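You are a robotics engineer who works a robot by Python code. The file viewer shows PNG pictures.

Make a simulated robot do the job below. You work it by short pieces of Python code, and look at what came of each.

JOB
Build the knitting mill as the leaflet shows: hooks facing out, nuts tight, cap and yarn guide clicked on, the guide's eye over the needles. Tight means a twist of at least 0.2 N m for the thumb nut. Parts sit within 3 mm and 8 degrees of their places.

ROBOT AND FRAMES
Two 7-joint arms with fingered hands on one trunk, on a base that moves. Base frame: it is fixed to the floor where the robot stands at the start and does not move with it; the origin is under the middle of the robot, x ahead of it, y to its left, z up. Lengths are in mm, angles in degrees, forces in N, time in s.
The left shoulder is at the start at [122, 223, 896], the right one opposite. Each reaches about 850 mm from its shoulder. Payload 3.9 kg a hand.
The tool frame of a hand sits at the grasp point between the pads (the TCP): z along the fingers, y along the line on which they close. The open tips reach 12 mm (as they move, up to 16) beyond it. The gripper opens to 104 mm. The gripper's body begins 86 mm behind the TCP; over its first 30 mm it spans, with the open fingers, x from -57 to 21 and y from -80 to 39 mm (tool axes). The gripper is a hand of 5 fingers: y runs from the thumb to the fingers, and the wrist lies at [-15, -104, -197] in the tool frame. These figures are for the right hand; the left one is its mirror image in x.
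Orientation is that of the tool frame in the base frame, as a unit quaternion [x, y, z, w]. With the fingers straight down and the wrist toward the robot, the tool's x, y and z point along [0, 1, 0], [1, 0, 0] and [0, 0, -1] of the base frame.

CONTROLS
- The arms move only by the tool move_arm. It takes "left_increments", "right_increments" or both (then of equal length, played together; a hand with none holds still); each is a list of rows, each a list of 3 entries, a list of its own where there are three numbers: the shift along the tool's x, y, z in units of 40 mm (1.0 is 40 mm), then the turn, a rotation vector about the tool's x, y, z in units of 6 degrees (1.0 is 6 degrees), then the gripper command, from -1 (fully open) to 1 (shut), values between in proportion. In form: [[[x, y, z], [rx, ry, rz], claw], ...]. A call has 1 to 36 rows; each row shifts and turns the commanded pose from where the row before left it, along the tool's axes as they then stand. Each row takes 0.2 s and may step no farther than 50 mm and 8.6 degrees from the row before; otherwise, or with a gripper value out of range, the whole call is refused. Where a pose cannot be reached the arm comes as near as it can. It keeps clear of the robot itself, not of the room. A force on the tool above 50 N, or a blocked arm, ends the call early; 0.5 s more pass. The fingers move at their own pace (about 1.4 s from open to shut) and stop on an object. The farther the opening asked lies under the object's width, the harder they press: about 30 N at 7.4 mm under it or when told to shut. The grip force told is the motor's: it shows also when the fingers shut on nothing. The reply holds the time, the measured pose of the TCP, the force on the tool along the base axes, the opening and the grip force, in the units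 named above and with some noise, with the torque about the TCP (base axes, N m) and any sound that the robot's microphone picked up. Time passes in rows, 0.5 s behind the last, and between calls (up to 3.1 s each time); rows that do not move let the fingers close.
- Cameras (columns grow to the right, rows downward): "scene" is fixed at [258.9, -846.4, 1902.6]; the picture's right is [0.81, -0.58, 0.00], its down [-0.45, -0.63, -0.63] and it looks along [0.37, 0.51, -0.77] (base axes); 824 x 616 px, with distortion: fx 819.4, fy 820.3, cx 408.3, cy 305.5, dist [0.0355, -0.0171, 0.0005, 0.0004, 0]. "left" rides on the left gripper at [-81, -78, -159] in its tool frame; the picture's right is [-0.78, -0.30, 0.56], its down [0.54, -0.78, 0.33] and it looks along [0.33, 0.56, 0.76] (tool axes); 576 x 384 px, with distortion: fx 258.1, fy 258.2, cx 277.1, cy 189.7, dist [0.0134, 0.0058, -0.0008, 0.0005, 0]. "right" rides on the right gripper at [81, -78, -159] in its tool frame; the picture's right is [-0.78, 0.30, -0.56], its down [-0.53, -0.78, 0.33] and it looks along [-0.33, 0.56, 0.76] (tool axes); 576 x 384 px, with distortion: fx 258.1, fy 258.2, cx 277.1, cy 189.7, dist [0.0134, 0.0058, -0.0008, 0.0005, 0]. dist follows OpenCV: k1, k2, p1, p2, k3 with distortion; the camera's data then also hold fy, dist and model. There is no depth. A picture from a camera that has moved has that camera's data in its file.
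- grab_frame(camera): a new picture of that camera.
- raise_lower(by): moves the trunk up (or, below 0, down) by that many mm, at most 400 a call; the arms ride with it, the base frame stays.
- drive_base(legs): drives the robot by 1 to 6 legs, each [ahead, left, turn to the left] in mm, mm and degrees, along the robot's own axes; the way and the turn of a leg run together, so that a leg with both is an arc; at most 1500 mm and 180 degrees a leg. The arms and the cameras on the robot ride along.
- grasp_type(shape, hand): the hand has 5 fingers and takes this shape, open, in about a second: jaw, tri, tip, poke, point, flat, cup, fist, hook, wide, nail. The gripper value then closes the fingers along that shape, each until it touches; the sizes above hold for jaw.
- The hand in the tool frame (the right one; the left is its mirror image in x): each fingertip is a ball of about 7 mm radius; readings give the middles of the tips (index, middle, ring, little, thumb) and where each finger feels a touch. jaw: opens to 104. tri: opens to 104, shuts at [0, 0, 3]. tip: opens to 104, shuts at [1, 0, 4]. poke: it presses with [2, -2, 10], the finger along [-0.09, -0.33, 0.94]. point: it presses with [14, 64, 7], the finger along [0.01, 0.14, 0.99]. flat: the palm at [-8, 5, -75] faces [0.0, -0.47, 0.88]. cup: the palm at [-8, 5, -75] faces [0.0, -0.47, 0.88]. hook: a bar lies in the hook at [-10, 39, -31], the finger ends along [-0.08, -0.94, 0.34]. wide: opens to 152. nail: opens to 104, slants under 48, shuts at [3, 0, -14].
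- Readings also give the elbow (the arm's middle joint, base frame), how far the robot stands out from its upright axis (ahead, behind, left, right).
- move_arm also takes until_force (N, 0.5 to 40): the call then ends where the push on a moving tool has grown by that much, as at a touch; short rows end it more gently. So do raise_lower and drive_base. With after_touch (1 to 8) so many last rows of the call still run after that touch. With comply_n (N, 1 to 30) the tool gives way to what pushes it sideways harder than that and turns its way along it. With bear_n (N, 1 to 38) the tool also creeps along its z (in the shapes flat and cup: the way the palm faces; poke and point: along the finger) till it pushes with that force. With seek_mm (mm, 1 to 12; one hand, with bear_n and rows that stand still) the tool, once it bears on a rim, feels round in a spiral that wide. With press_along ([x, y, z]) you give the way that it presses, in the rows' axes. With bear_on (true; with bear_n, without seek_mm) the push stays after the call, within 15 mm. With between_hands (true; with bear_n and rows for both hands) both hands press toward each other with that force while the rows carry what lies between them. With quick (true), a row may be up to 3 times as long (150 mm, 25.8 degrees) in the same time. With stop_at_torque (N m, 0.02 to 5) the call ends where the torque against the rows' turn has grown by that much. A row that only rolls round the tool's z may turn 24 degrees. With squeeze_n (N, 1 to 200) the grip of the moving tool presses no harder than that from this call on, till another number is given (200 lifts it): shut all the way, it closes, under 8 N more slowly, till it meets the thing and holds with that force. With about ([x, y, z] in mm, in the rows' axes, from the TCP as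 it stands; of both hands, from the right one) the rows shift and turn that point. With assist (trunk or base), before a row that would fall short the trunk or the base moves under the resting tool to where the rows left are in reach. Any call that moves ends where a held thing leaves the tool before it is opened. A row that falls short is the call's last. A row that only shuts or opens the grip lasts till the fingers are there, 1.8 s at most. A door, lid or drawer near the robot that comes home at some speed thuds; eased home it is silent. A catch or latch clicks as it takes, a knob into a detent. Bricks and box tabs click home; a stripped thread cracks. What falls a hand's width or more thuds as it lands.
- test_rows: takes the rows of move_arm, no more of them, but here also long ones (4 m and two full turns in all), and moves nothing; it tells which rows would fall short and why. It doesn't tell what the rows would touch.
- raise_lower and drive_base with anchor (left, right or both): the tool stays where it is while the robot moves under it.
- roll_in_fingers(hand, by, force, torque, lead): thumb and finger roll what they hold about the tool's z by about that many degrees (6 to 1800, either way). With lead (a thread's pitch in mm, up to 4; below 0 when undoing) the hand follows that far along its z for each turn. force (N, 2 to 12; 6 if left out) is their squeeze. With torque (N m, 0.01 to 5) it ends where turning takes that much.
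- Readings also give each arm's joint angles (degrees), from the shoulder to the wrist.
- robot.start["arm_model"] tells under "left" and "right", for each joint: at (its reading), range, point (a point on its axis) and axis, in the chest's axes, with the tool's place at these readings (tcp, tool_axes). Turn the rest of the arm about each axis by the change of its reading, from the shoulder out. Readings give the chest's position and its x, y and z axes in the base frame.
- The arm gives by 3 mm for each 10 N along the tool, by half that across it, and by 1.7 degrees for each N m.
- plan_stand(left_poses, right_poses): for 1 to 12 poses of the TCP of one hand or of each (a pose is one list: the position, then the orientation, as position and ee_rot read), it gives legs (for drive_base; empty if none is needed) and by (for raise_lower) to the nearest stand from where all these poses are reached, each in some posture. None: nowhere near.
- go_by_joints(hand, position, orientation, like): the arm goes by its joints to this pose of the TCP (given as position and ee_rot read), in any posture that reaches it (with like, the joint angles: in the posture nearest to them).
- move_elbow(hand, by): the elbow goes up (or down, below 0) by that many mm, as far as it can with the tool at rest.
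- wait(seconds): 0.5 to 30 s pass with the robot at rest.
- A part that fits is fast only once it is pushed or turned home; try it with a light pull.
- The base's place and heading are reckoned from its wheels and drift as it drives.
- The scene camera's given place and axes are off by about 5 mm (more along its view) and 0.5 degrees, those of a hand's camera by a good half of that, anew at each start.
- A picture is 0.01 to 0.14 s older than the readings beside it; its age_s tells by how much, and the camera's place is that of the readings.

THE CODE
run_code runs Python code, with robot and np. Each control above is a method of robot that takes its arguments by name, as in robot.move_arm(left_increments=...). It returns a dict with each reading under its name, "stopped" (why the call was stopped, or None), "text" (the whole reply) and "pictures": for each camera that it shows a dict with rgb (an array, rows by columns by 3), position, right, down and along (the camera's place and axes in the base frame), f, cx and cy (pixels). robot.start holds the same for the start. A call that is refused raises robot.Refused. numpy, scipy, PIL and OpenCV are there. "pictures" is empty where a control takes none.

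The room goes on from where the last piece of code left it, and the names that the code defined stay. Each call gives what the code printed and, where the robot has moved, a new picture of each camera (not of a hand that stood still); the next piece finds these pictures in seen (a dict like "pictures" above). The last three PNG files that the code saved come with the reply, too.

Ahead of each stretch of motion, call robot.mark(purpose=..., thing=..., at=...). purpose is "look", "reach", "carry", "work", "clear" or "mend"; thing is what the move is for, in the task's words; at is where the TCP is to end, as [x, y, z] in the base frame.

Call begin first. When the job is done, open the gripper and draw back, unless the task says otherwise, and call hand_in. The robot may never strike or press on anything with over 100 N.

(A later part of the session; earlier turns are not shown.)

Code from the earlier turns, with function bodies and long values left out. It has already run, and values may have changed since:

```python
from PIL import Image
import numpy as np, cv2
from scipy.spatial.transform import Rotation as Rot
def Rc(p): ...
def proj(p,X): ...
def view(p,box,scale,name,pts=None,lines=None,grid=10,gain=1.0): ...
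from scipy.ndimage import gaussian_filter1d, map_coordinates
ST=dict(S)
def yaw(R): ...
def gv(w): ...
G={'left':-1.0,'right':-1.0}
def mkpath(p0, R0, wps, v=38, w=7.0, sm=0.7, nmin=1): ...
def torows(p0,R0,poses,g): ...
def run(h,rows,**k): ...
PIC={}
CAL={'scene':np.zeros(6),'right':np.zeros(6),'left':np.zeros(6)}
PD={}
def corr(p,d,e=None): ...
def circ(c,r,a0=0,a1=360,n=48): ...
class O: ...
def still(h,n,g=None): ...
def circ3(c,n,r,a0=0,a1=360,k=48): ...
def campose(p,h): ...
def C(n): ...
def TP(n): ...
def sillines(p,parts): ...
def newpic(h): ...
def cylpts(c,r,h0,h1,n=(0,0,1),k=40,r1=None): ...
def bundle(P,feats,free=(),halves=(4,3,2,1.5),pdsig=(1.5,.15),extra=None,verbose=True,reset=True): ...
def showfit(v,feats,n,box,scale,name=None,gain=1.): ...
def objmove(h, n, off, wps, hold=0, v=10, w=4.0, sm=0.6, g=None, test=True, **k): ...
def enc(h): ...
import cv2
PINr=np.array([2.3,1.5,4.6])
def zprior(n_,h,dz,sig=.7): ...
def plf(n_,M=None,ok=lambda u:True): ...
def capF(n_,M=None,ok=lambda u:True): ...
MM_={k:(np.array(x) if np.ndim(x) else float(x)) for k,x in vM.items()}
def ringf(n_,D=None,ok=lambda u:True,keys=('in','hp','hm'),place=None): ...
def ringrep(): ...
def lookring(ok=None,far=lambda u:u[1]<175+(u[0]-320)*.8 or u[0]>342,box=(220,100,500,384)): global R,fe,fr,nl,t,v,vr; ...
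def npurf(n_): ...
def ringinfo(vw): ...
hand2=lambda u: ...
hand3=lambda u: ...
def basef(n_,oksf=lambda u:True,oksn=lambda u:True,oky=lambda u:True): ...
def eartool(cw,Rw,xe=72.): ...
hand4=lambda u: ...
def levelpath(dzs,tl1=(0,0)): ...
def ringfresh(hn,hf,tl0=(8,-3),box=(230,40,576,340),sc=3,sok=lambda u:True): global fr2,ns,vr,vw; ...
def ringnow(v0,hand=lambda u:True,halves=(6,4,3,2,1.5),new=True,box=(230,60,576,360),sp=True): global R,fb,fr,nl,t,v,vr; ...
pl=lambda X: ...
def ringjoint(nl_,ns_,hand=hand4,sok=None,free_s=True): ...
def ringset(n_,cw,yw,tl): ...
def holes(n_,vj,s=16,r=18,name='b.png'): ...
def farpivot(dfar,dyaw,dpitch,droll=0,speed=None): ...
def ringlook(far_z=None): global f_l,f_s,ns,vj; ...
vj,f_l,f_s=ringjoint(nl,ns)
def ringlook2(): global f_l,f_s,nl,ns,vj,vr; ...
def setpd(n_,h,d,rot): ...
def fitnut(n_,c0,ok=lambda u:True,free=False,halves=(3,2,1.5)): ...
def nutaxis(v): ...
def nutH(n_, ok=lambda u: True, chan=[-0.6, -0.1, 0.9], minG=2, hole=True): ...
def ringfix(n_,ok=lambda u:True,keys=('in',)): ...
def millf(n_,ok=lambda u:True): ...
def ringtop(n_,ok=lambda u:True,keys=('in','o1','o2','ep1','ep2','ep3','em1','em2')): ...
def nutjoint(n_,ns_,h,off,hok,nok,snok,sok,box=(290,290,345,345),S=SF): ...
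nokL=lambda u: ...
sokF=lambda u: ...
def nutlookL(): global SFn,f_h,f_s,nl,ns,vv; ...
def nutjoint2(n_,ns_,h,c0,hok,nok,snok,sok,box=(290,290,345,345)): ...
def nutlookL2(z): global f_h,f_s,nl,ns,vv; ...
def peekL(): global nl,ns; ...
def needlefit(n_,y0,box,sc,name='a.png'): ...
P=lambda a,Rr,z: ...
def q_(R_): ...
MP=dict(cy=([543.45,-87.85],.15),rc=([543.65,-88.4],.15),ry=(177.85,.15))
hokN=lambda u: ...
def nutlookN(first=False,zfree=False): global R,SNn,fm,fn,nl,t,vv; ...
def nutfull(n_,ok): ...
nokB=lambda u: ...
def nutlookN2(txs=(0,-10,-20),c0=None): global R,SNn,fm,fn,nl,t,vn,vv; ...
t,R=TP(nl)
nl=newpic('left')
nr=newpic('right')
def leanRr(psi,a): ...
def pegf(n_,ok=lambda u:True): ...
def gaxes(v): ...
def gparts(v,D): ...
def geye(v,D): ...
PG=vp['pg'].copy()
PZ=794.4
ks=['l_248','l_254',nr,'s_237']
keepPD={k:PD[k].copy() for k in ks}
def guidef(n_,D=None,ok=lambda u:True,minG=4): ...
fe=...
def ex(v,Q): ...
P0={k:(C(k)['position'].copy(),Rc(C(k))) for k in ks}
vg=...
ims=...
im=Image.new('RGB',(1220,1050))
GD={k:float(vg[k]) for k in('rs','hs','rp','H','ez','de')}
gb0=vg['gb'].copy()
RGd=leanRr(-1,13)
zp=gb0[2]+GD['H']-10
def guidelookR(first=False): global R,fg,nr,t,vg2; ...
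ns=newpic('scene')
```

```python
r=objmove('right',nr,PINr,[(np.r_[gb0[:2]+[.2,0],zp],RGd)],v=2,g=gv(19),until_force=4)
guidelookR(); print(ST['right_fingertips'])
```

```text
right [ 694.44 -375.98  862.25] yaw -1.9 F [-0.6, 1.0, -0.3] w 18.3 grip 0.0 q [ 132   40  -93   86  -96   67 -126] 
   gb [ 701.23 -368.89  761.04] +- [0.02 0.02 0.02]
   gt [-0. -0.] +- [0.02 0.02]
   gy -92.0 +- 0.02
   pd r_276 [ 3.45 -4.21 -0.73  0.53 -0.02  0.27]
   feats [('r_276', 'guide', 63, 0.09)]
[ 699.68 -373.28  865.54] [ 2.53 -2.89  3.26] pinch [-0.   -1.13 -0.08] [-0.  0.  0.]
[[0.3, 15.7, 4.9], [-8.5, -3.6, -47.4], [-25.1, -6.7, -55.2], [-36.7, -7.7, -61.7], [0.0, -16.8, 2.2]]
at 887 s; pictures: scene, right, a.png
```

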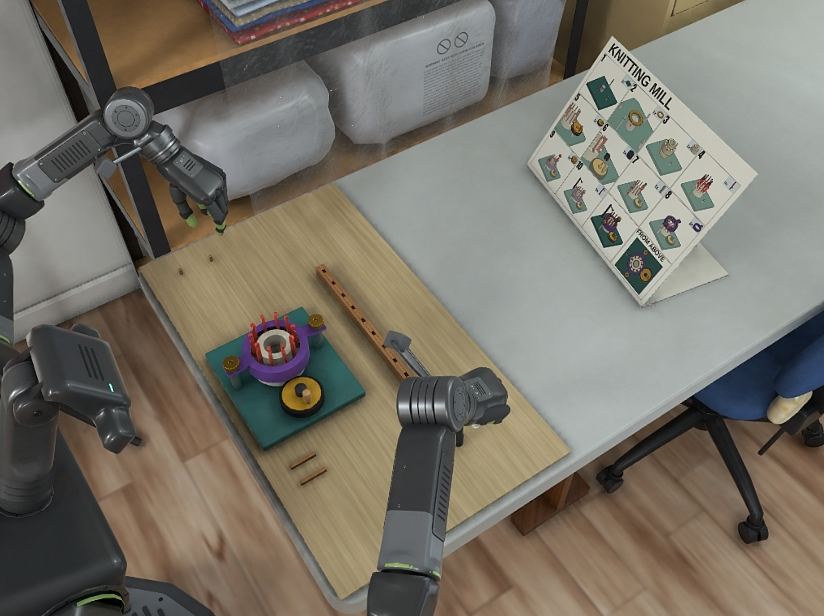

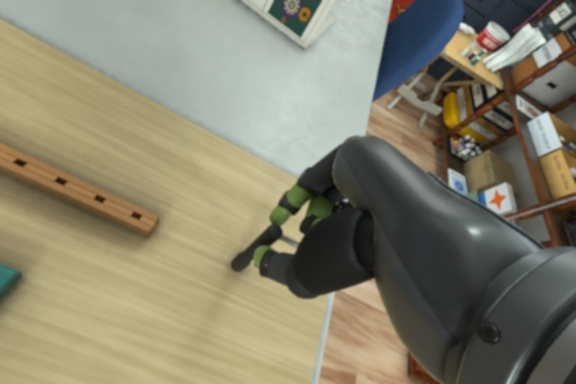

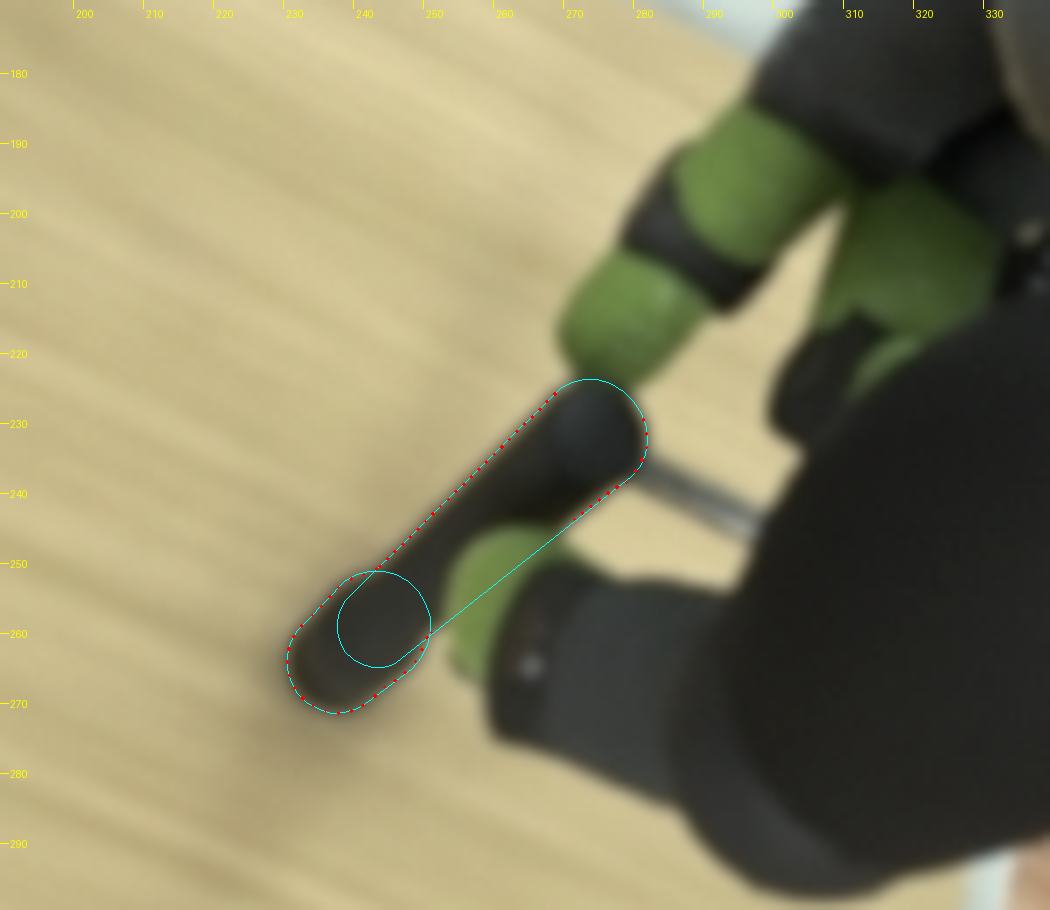

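```python
p=C(nr); ft=np.array(ST['right_fingertips'],float)[[0,4]]; ft[:,0]=0; ft[:,2]=[4.4,3]
B=t+(ft+PINr-[0,0,3.7])@R.T
def ballc(c,r): a=c-p['position']; return circ3(c,a,r)
view(p,(240,200,310,280),12,'a.png',gain=1.3,lines=[ballc(B[0],6.5),ballc(B[1],7.8),circ(np.r_[gb0[:2],zp],5.7),B],pts=[t+R@PINr,np.r_[gb0[:2],zp]])
```

```text
at 887 s; pictures: a.png
```

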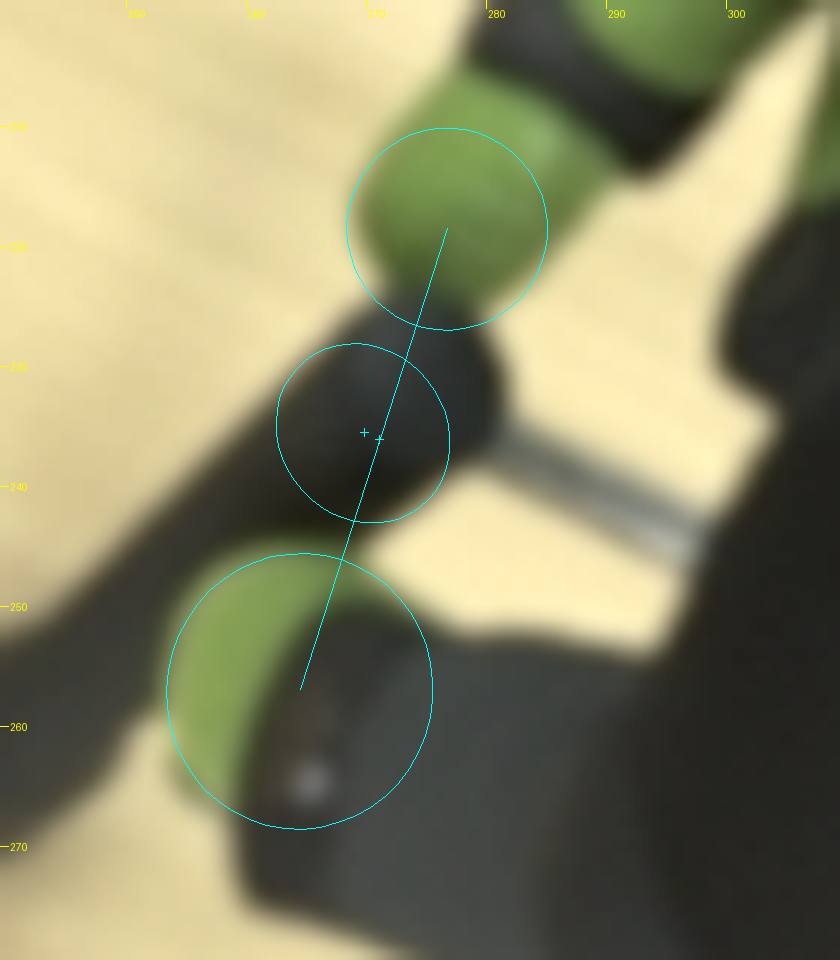

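```python
ps=mkpath(t,R,[(t+[0,1.0,0],R)],v=1); rows=torows(t,R,ps,G['right'])+still('right',1)+still('right',2,1.0)
r=run('right',rows,squeeze_n=5)
def guideheld(c0,gy=-92.,gt=(0,0),new=True,eye=True,box=(190,170,340,300),halves=(4,3,2,1.5)):
    global nr,vg2,fg,t,R
    if new: n0=nr; nr=newpic('right'); PD[nr]=PD[n0].copy()
    t,R=TP(nr); fg=guidef(nr,GD)+[armf(nr)]
    def ex(v,Q):
        a,e=gaxes(v); return (R.T@(v['gb']+a*(GD['H']-10)-t)-c0)/[1.,.4,.8]
    a0,_=gaxes(dict(gt=np.array(gt,float),gy=gy))
    vg2=bundle(dict(gb=(t+R@c0-a0*(GD['H']-10),6),gt=(gt,3),gy=(gy,5)),fg,halves=halves,extra=ex)
    a,e=gaxes(vg2); print('pinched point in tool',R.T@(vg2['gb']+a*(GD['H']-10)-t)); showfit(vg2,fg,nr,box,7,'a.png',gain=1.1)
def armf(n_,ok=lambda u:True): 
    def f(v): a,e=gaxes(v); return v['gb']+a*(GD['H']-GD['ez'])+np.linspace(8,24,12)[:,None]*e
    def g(v): a,e=gaxes(v); return [cylpts(v['gb']+a*(GD['H']-GD['ez']),1.9,3,27,e,k=12)]
    return dict(n=n_,kind='s',t='arm',f=g,chan=[.6,.4,-.7],minG=2,step=1.,half=2.5,ok=lambda u:282<u[0]<296 and ok(u))
guideheld(PINr); print(ST['right_fingertips'])
```

```text
right [ 695.22 -375.27  863.82] yaw -1.8 F [-0.5, 0.2, 1.1] w 5.9 grip 5.2 q [ 133   40  -93   86  -96   67 -126] 
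  >> left_mean force: [-0.04, 0.15, 0.1] | right_mean force: [0.09, 0.09, 0.19] | right_touch: [[0.1, 5.9, 4.0], -, -, -, [-0.5, -6.6, 4.0]]
   gb [ 701.86 -369.92  762.59] +- [0.21 0.14 0.6 ]
   gt [ 0.43 -0.01] +- [0.14 0.1 ]
   gy -89.24 +- 0.84
   feats [('r_277', 'guide', 63, 0.1), ('r_277', 'arm', 26, 0.14)]
pinched point in tool [1.7  2.12 4.4 ]
[[0.5, 9.9, 4.1], [-9.4, -3.0, -53.9], [-25.5, -6.3, -62.7], [-35.6, -6.8, -68.3], [0.0, -11.3, 3.5]]
at 889 s; pictures: scene, right, a.png
```

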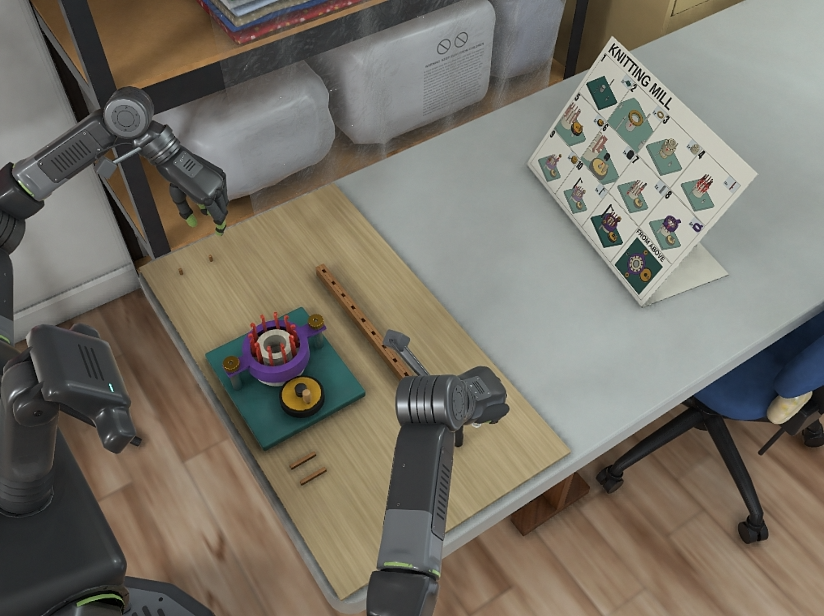

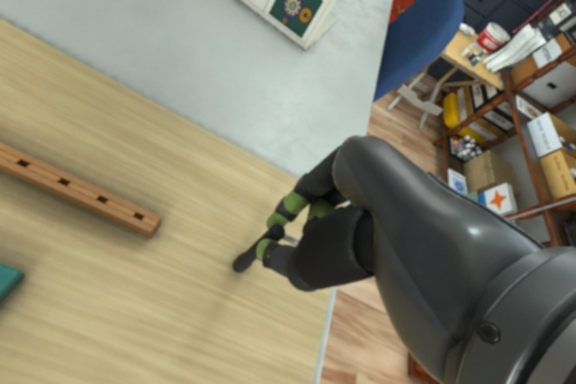

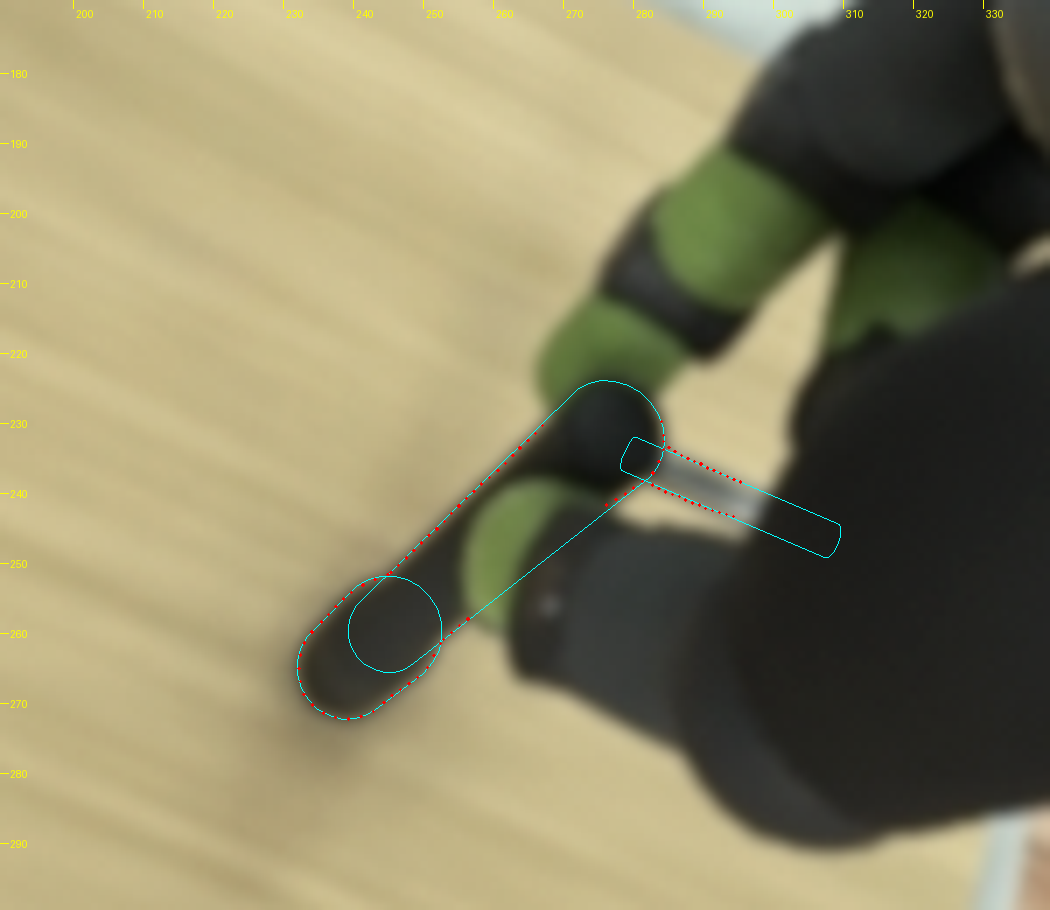

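```python
robot.mark(purpose='carry',thing='yarn guide',at=[541,-18,908])
cG=np.array([1.8,2.0,4.4])
r=objmove('right',nr,cG,[(t+R@cG+[0,0,10],R,4),(t+R@cG+[0,0,30],R,8)],until_force=4)
guideheld(cG)
```

```text
right [ 695.36 -375.69  891.22] yaw -1.9 F [0.5, -0.3, -0.9] w 6.0 grip 5.3 q [ 135   39  -91   83  -94   70 -128] 
  >> right_touch: [[0.1, 5.9, 4.3], -, -, -, [0.1, -5.4, 2.2]]
   gb [ 701.24 -370.75  789.44] +- [0.21 0.14 0.58]
   gt [0.91 0.06] +- [0.13 0.1 ]
   gy -90.11 +- 0.84
   feats [('r_278', 'guide', 61, 0.17), ('r_278', 'arm', 24, 0.12)]
pinched point in tool [1.3  2.21 4.87]
at 891 s; pictures: scene, right, a.png
```

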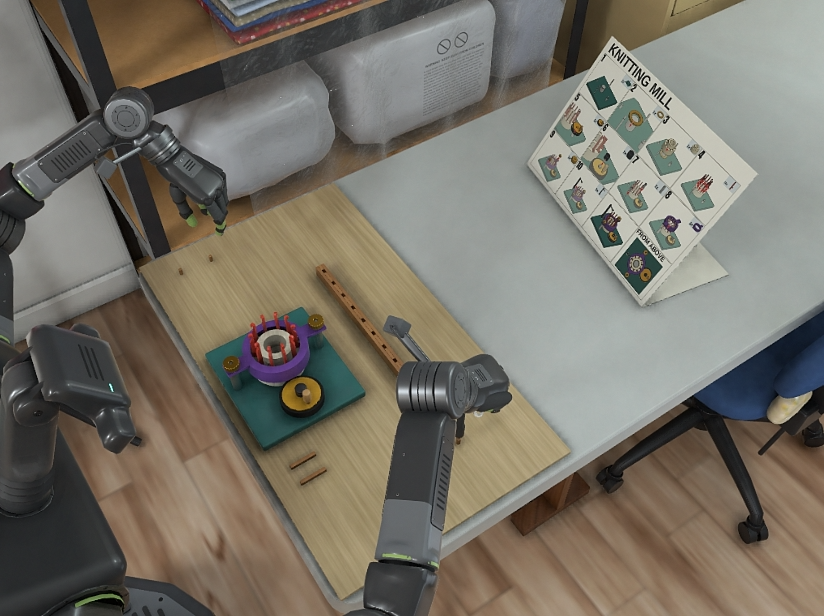

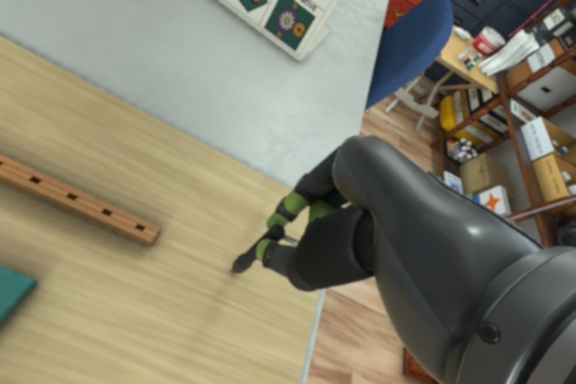

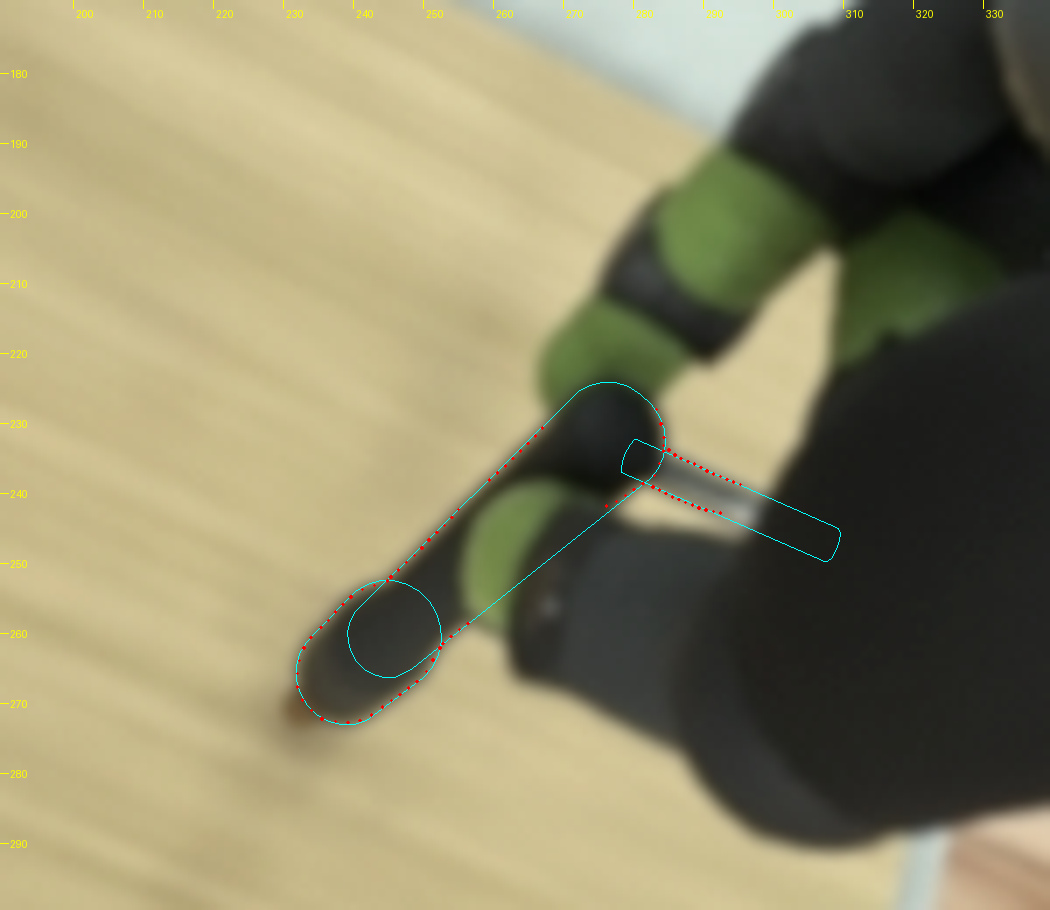

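```python
Rg2=Rot.from_euler('z',-1.5,degrees=True).as_matrix()@Rot.from_euler('y',-.6,degrees=True).as_matrix()@R
r=objmove('right',nr,cG,[([690,-330,917],R),([672,-110,919],R),([650,-25,919],Rg2),([590,-8,918],Rg2,24),(np.r_[PG+[1,1.5],915],Rg2,14),(np.r_[PG+[0,1],905],Rg2,6)],v=30,w=4,sm=.8)
n0=nr; nr=newpic('right'); PD[nr]=PD[n0].copy(); n0=nl; nl=newpic('left'); PD[nl]=PD[n0].copy(); ns=newpic('scene'); PD[ns]=PD['s_237'].copy()
view(C(nl),(280,0,460,150),6,'a.png',gain=1.4)
```

```text
right [538.99 -15.91 906.03] yaw -3.0 F [0.6, 0.0, -0.4] w 4.5 grip 5.1 q [145  -7 -90  80 -96  80 -83] 
  >> right_touch: [[-0.5, 6.1, 3.6], -, -, -, [-0.5, -6.7, 3.5]]
at 896 s; pictures: scene, right, a.png
```

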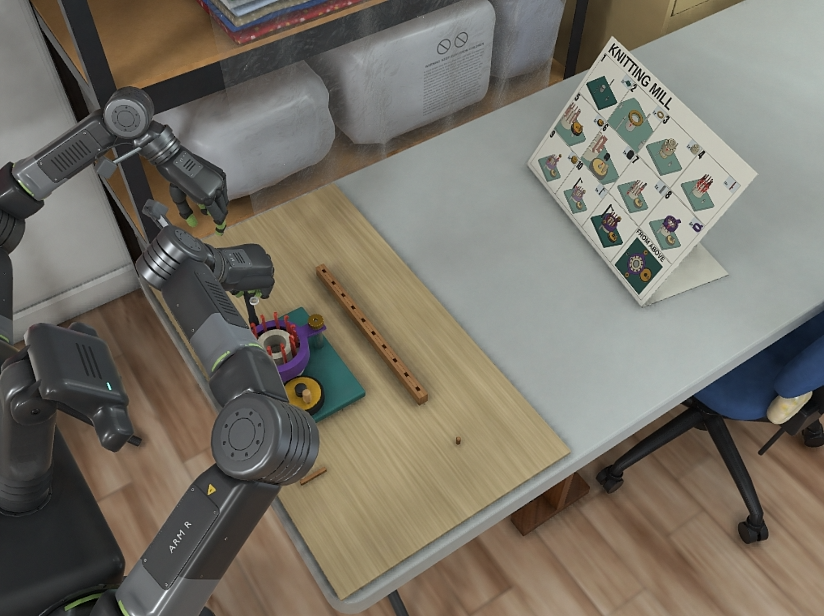

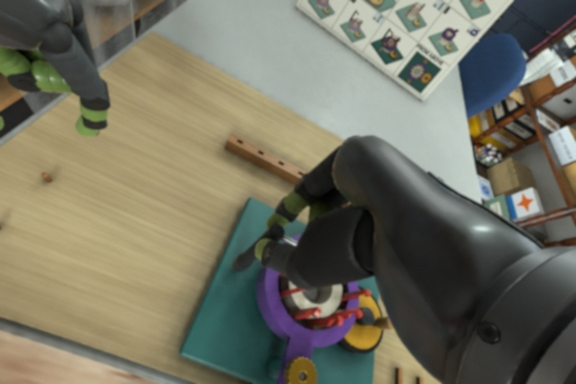

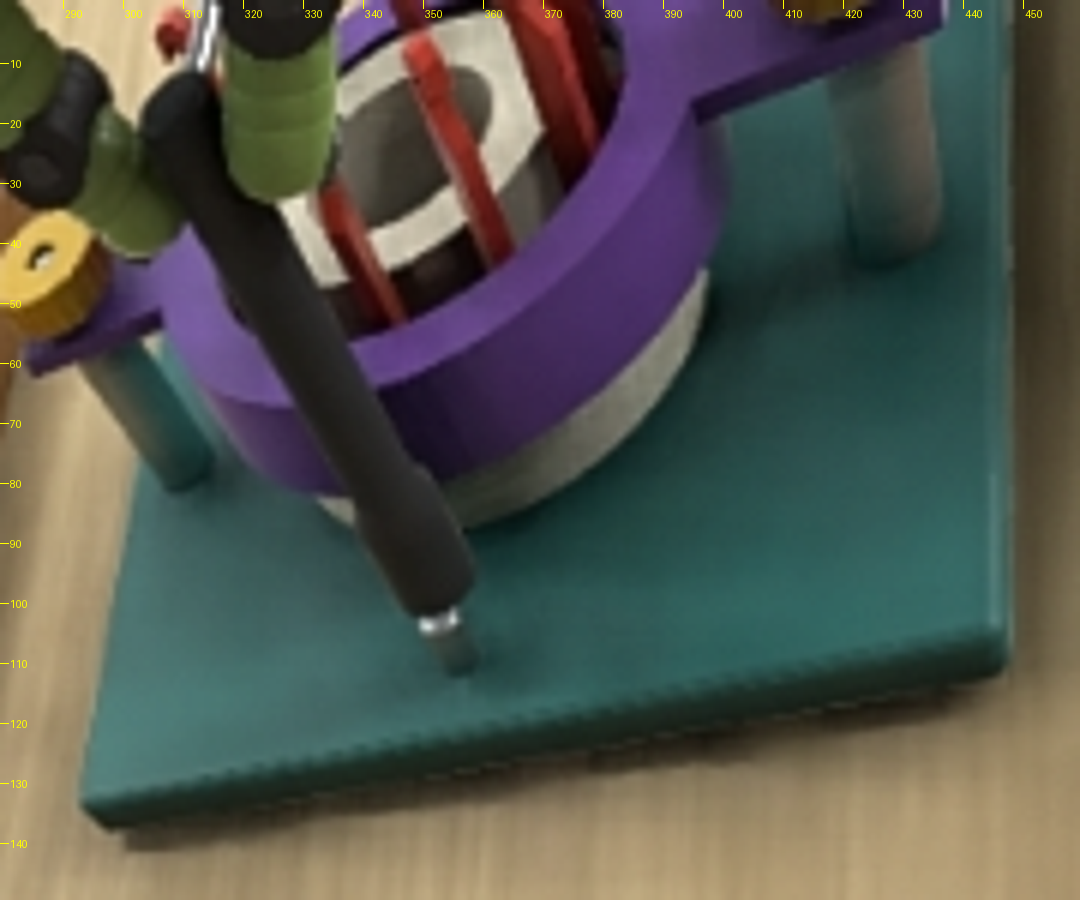

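```python
def notdark(n_,thr=55,rad=3):
    a=PIC[n_]['rgb'].astype(float); m=((abs(a[...,0]-a[...,1])<9)&(abs(a[...,2]-a[...,1])<11)&(a[...,1]<thr+20)).astype(np.uint8); m=cv2.morphologyEx(m,cv2.MORPH_OPEN,np.ones((3,3),np.uint8)); m=cv2.dilate(m,np.ones((2*rad+1,2*rad+1),np.uint8))
    return lambda u:0<=u[0]<a.shape[1]-1 and 0<=u[1]<a.shape[0]-1 and not m[int(u[1]),int(u[0])]
def guidef2(n_,ok=lambda u:True): return [dict(n=n_,kind='s',t='guide',f=lambda v:gparts(v,GD),chan=[.15,.45,.4],minG=2.5,step=1.5,ok=ok)]
PEGV=dict(pg=PG,pz=PZ,pr=4.)
def guidejoint(g0,eyeuv=None,first=False,held=True):
    global vj,FJ,t,R
    okl=notdark(nl); okr=notdark(nr)
    Fl=plf(nl,MM_,npurf(nl))+ringfix(nl,lambda u:u[1]>3 and okl(u))
    Fr=plf(nr,MM_,npurf(nr))+ringfix(nr,lambda u:okr(u) and u[1]>268 and u[1]<378)
    if first: bundle(MP,Fr,free=[nr],halves=(9,7,5,3,2),pdsig=(6,.6),reset=False,verbose=False)
    Gl=guidef2(nl,lambda u:u[1]>45); Gr=guidef2(nr)+[armf(nr)]
    E=[] if eyeuv is None else [dict(n=ns,kind='p',f=lambda v:geye(v,GD),uv=np.array(eyeuv),sig=.5)]
    def ex(v,Q):
        t_,R_=campose(corr(Q[nr],-CAL['right']),'right'); a,e=gaxes(v); return (R_.T@(v['gb']+a*(GD['H']-10)-t_)-cG)/[1.,.6,1.]*(1 if held else 0)
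    FJ=Fl+Fr+Gl+Gr+E
    vj=bundle(dict(**MP,gb=(g0['gb'],4),gt=(g0['gt'],2),gy=(g0['gy'],4)),FJ,free=[nl,nr],halves=(4,3,2,1.5),pdsig=(6,.6),reset=False,extra=ex)
    t,R=TP(nr); a,e=gaxes(vj); print('foot-peg',vj['gb']-np.r_[PG,PZ],'pinched',R.T@(vj['gb']+a*(GD['H']-10)-t),'d',t-enc('right')[0])
    a_=showfit(vj,FJ,nl,(310,50,400,140),8,None,gain=1.4); p=C(nl)
    b_=view(p,(335,85,375,125),18,None,gain=1.6,lines=sillines(p,pegf(nl)[0]['f'](PEGV))+sillines(p,gparts(vj,GD)))
    im=Image.new('RGB',(1440,720)); im.paste(a_,(0,0)); im.paste(b_,(720,0)); im.save('a.png')
    showfit(vj,FJ,nr,(170,185,390,384),5,'b.png',gain=1.3)
t,R=TP(nr)
guidejoint(dict(gb=np.r_[PG,804],gt=[0,0],gy=-92.),first=True)
view(C(ns),(235,280,285,330),16,'c.png',gain=1.4,pts=[geye(vj,GD)],lines=sillines(C(ns),gparts(vj,GD)))
```

```text
cy [543.45 -87.85] +- [0.15 0.15]
   rc [543.56 -88.3 ] +- [0.15 0.15]
   ry 177.78 +- 0.12
   gb [543.94 -14.9  801.31] +- [0.27 0.24 0.46]
   gt [0.3  0.47] +- [0.21 0.18]
   gy -79.63 +- 0.88
   pd l_280 [-3.89  2.2   0.94  0.08 -0.55  0.73]
   pd r_279 [ 5.56 -3.79  3.73  0.72  0.44  0.98]
   feats [('l_280', 'plate', 12, 0.14), ('l_280', 'sil', 45, 0.13), ('l_280', 'in', 19, 0.13), ('r_279', 'plate', 20, 0.31), ('r_279', 'sil', 64, 0.21), ('r_279', 'in', 21, 0.65), ('l_280', 'guide', 76, 0.48), ('r_279', 'guide', 58, 0.16), ('r_279', 'arm', 15, 0.49)]
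foot-peg [-2.18 -1.09  6.91] pinched [2.03 2.11 4.36] d [ 3.88 -5.22 -0.19]
at 896 s; pictures: a.png, b.png, c.png
```

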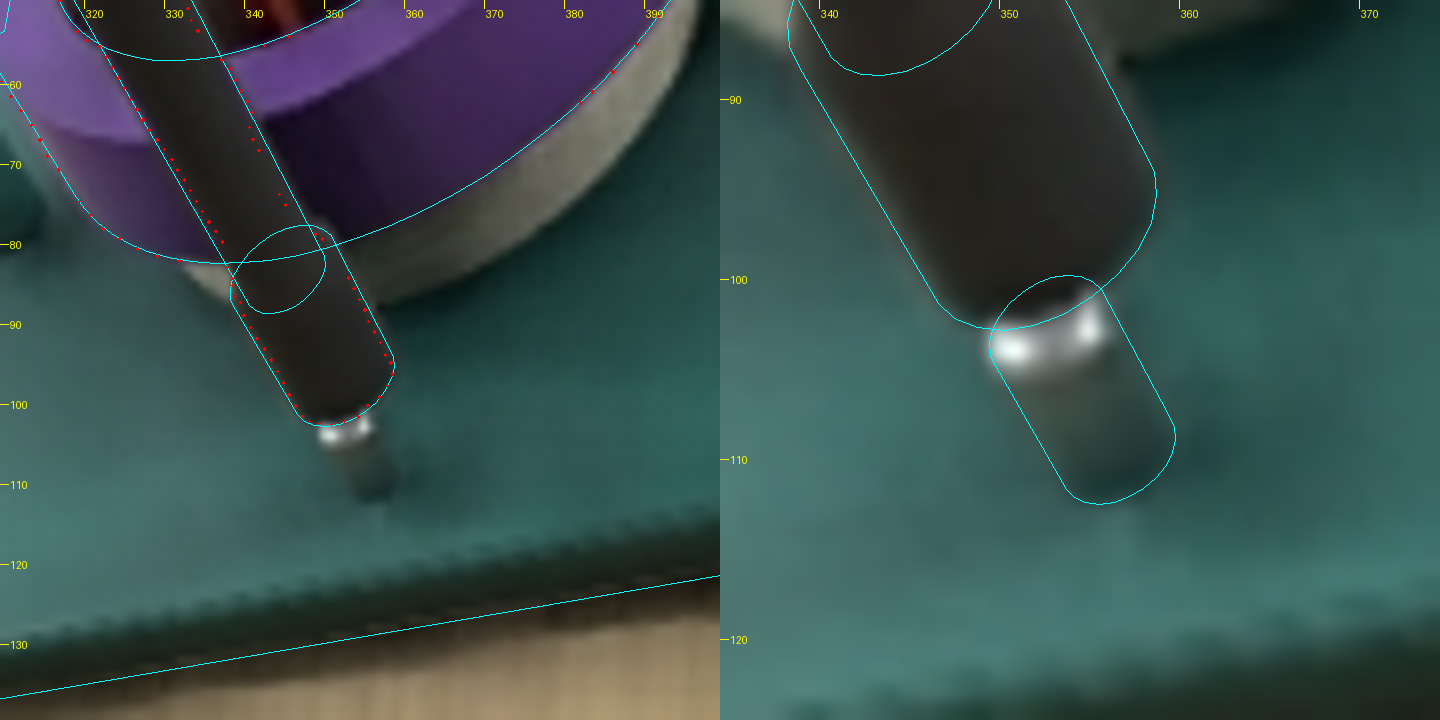

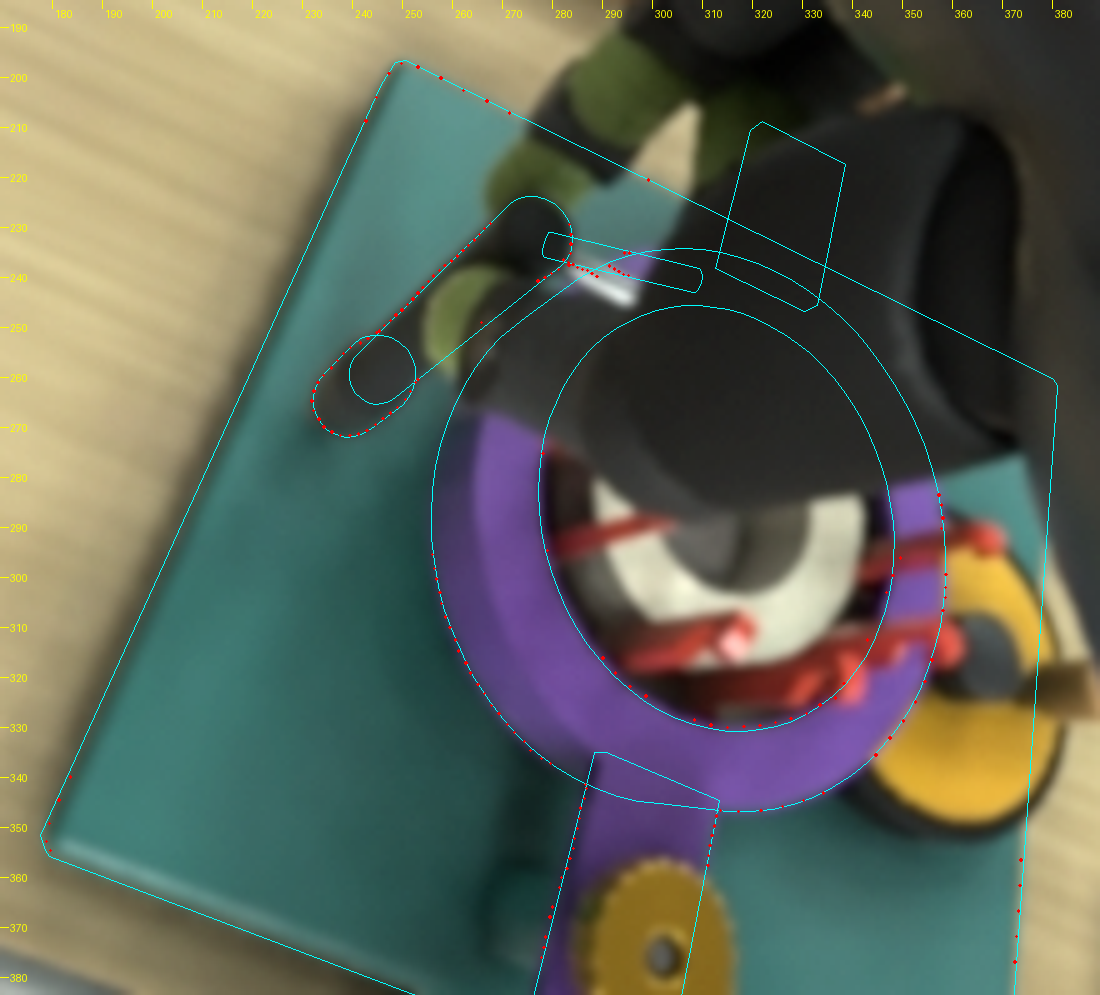

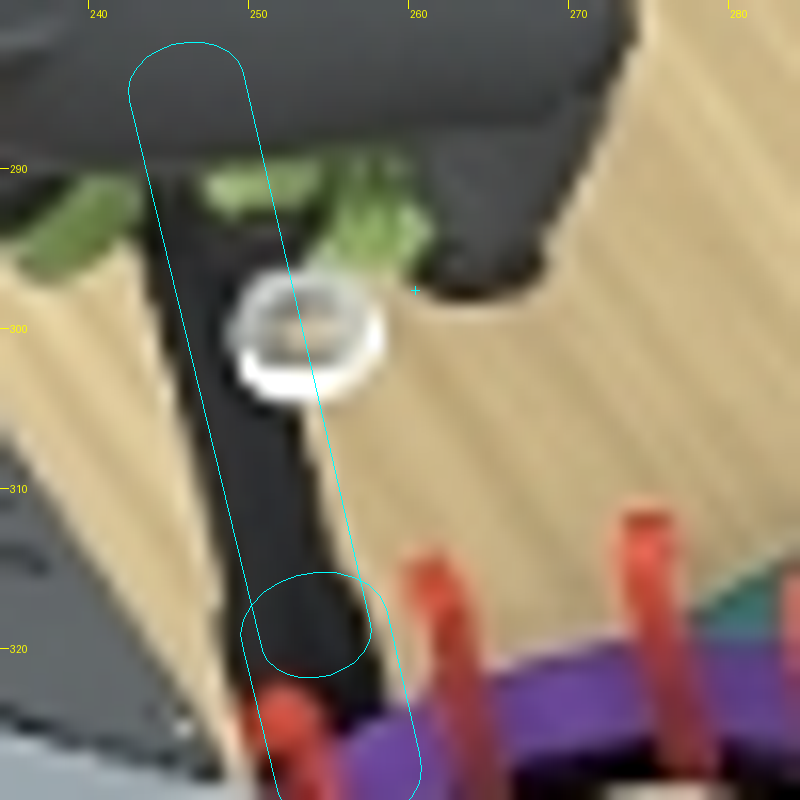

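```python
def guidejoint(g0,eyeuv=None,held=True,sbox=(235,280,285,330),sok=lambda u:292<u[1]<322 and not(u[0]>247.5 and 295<u[1]<306),useR=True):
    global vj,FJ,t,R
    okl=notdark(nl); okr=notdark(nr); oks=notdark(ns,rad=2)
    Fl=plf(nl,MM_,npurf(nl))+ringfix(nl,lambda u:u[1]>3 and okl(u))
    Fr=plf(nr,MM_,npurf(nr))+ringfix(nr,lambda u:okr(u) and u[1]>268 and u[1]<378) if useR else []
    Fs=plf(ns,MM_,npurf(ns))+ringfix(ns,oks)+[dict(n=ns,kind='c',t='cI',f=lambda v:circ(np.r_[v['cy'],838.66],18.2,n=50),ok=lambda u:u[1]<343 and u[0]>268,sig=.6)]
    Gl=guidef2(nl,lambda u:u[1]>45); Gr=guidef2(nr) if useR else []; Gs=guidef2(ns,sok)
    for F in Gl: F['b']=-.35
    E=[] if eyeuv is None else [dict(n=ns,kind='p',f=lambda v:geye(v,GD),uv=np.array(eyeuv),sig=.3)]
    def ex(v,Q):
        if not(held and useR): return np.zeros(1)
        t_,R_=campose(corr(Q[nr],-CAL['right']),'right'); a,e=gaxes(v); return (R_.T@(v['gb']+a*(GD['H']-10)-t_)-cG)/[1.,.6,1.]
    FJ=Fl+Fr+Fs+Gl+Gr+Gs+E
    vj=bundle(dict(**MP,gb=(g0['gb'],4),gt=(g0['gt'],2),gy=(g0['gy'],8)),FJ,free=[nl,ns]+([nr] if useR else []),halves=(4,3,2,1.5),pdsig=(6,.6),reset=False,extra=ex)
    t,R=TP(nr); a,e=gaxes(vj); print('foot-peg',vj['gb']-np.r_[PG,PZ],'pinched',R.T@(vj['gb']+a*(GD['H']-10)-t),'d',t-enc('right')[0],'eye',geye(vj,GD))
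    a_=showfit(vj,FJ,nl,(295,0,415,120),6,None,gain=1.4); p=C(nl)
    b_=view(p,(335,85,375,125),18,None,gain=1.6,lines=sillines(p,pegf(nl)[0]['f'](PEGV))+sillines(p,gparts(vj,GD)))
    im=Image.new('RGB',(1440,720)); im.paste(a_,(0,0)); im.paste(b_,(720,0)); im.save('a.png')
    armL=np.array([vj['gb']+a*(GD['H']-3),geye(vj,GD)])
    c_=view(C(nr),(225,205,315,285),8,None,gain=1.4,lines=sillines(C(nr),gparts(vj,GD))+[armL])
    d_=view(C(ns),sbox,13,None,gain=1.4,pts=[geye(vj,GD)],lines=sillines(C(ns),gparts(vj,GD))+[circ(geye(vj,GD),7.2)])
    im=Image.new('RGB',(1380,650)); im.paste(c_,(0,0)); im.paste(d_,(725,0)); im.save('b.png')
guidejoint(dict(gb=vj['gb'],gt=vj['gt'],gy=-96.),eyeuv=(253.6,300.4))
```

```text
cy [543.42 -87.86] +- [0.14 0.14]
   rc [543.22 -88.45] +- [0.16 0.13]
   ry 177.55 +- 0.13
   gb [543.19 -14.57 802.59] +- [0.24 0.21 0.35]
   gt [-0.29  0.65] +- [0.18 0.16]
   gy -94.99 +- 0.91
   pd l_280 [-3.14 -4.98 -1.    1.1  -0.26  0.18]
   pd s_281 [ 2.84 -9.49  3.77  0.42  0.12 -0.04]
   pd r_279 [ 4.27 -1.66  2.62  0.31  0.23  1.11]
   feats [('l_280', 'plate', 11, 0.17), ('l_280', 'sil', 45, 0.05), ('l_280', 'in', 15, 0.06), ('r_279', 'plate', 18, 0.14), ('r_279', 'sil', 65, 0.2), ('r_279', 'in', 21, 0.6), ('s_281', 'plate', 33, 0.14), ('s_281', 'sil', 52, 0.17), ('s_281', 'in', 36, 0.18), ('s_281', 'cI', 18, 0.06), ('l_280', 'guide', 77, 0.38), ('r_279', 'guide', 58, 0.18), ('s_281', 'guide', 32, 0.15), ('s_281', 'p', 2, 0.07)]
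foot-peg [-2.92 -0.76  8.19] pinched [2.59 1.47 3.34] d [ 2.71 -4.9  -0.04] eye [539.63 -47.89 910.57]
at 896 s; pictures: a.png, b.png
```

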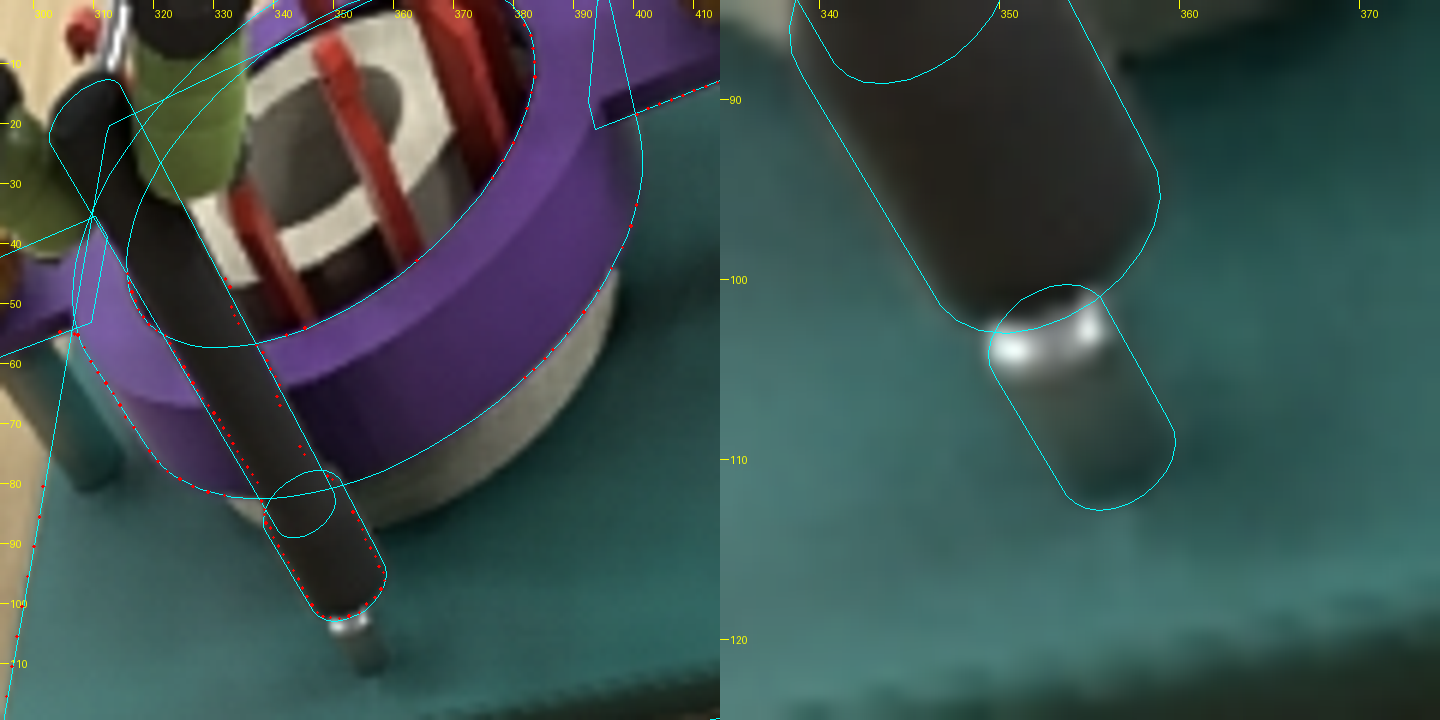

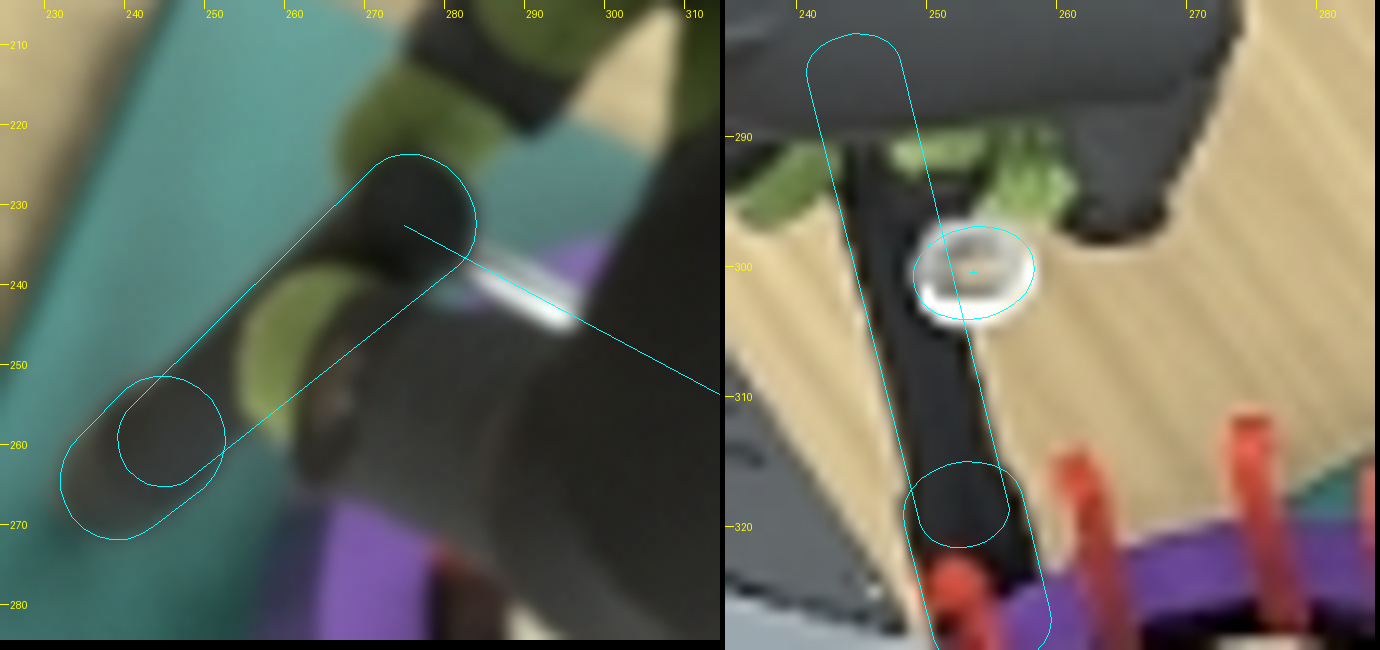

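```python
def gmove(dfoot,dyaw=0,dtilt=(0,0),**k):
    t,R=TP(nr); off=R.T@(vj['gb']-t)
    Rn=Rot.from_rotvec(np.radians([-dtilt[1],dtilt[0],0])).as_matrix()@Rot.from_euler('z',dyaw,degrees=True).as_matrix()@R
    return objmove('right',nr,off,[(vj['gb']+np.array(d,float),Rn) for d in dfoot],**k)
def newall():
    global nr,nl,ns
    n0=nr; nr=newpic('right'); PD[nr]=PD[n0].copy(); n0=nl; nl=newpic('left'); PD[nl]=PD[n0].copy(); n0=ns; ns=newpic('scene'); PD[ns]=PD[n0].copy()
def eyefind(pred):
    # centre of the white ring near the predicted spot in the scene picture
    a=PIC[ns]['rgb'].astype(float); w=a[...,2]; best=None; th=np.linspace(0,2*np.pi,32,endpoint=False); P3=circ(pred,5.6,n=33)[:-1]; U=proj(C(ns),P3); u0=proj(C(ns),pred)[0]
    for dx in np.arange(-5,5.01,.1):
        for dy in np.arange(-5,5.01,.1):
            s=np.minimum(map_coordinates(w,[U[:,1]+dy,U[:,0]+dx],order=1),235).mean()
            if best is None or s>best[0]: best=(s,dx,dy)
    return u0+best[1:]
print('check',eyefind(geye(vj,GD)))
r=gmove([(2.6,.6,-5.3)],3,(.2,-.4),v=2.5,w=1.5,until_force=3)
g0=dict(gb=vj['gb']+[2.6,.6,-5.3],gt=np.zeros(2),gy=-92.); newall(); eu=eyefind(geye(g0,GD)); print(eu)
guidejoint(g0,eyeuv=eu,sok=lambda u:294<u[1]<322 and np.hypot(*(u-eu))>6.5)
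```

```text
check [253.64 301.1 ]
right [543.92 -15.63 902.04] yaw -0.3 F [-0.9, 1.0, -1.0] w 4.5 grip 4.9 q [144  -6 -90  81 -97  78 -86] 
  >> right_touch: [[0.2, 6.3, 4.6], -, -, -, [0.0, -5.8, 4.2]]
[257.17 301.24]
   cy [543.44 -87.84] +- [0.14 0.14]
   rc [543.24 -88.39] +- [0.15 0.13]
   ry 177.52 +- 0.12
   gb [546.51 -12.8  797.8 ] +- [0.22 0.19 0.35]
   gt [ 0.09 -0.02] +- [0.17 0.16]
   gy -92.56 +- 0.94
   pd l_283 [-2.88 -2.53 -0.16  0.71 -0.32  0.39]
   pd s_284 [  3.17 -12.21   1.87   0.53   0.12  -0.1 ]
   pd r_282 [ 3.95 -0.87  2.38  0.39  0.29  1.09]
   feats [('l_283', 'plate', 11, 0.17), ('l_283', 'sil', 44, 0.08), ('l_283', 'in', 17, 0.05), ('r_282', 'plate', 19, 0.26), ('r_282', 'sil', 76, 0.19), ('r_282', 'in', 23, 0.49), ('s_284', 'plate', 32, 0.15), ('s_284', 'sil', 50, 0.19), ('s_284', 'in', 35, 0.19), ('s_284', 'cI', 18, 0.04), ('l_283', 'guide', 82, 0.23), ('r_282', 'guide', 58, 0.17), ('s_284', 'guide', 29, 0.14), ('s_284', 'p', 2, 0.15)]
foot-peg [0.4  1.01 3.4 ] pinched [2.49 1.68 3.65] d [ 2.63 -4.6  -0.27] eye [545.13 -47.47 905.41]
at 897 s; pictures: scene, right, a.png, b.png
```

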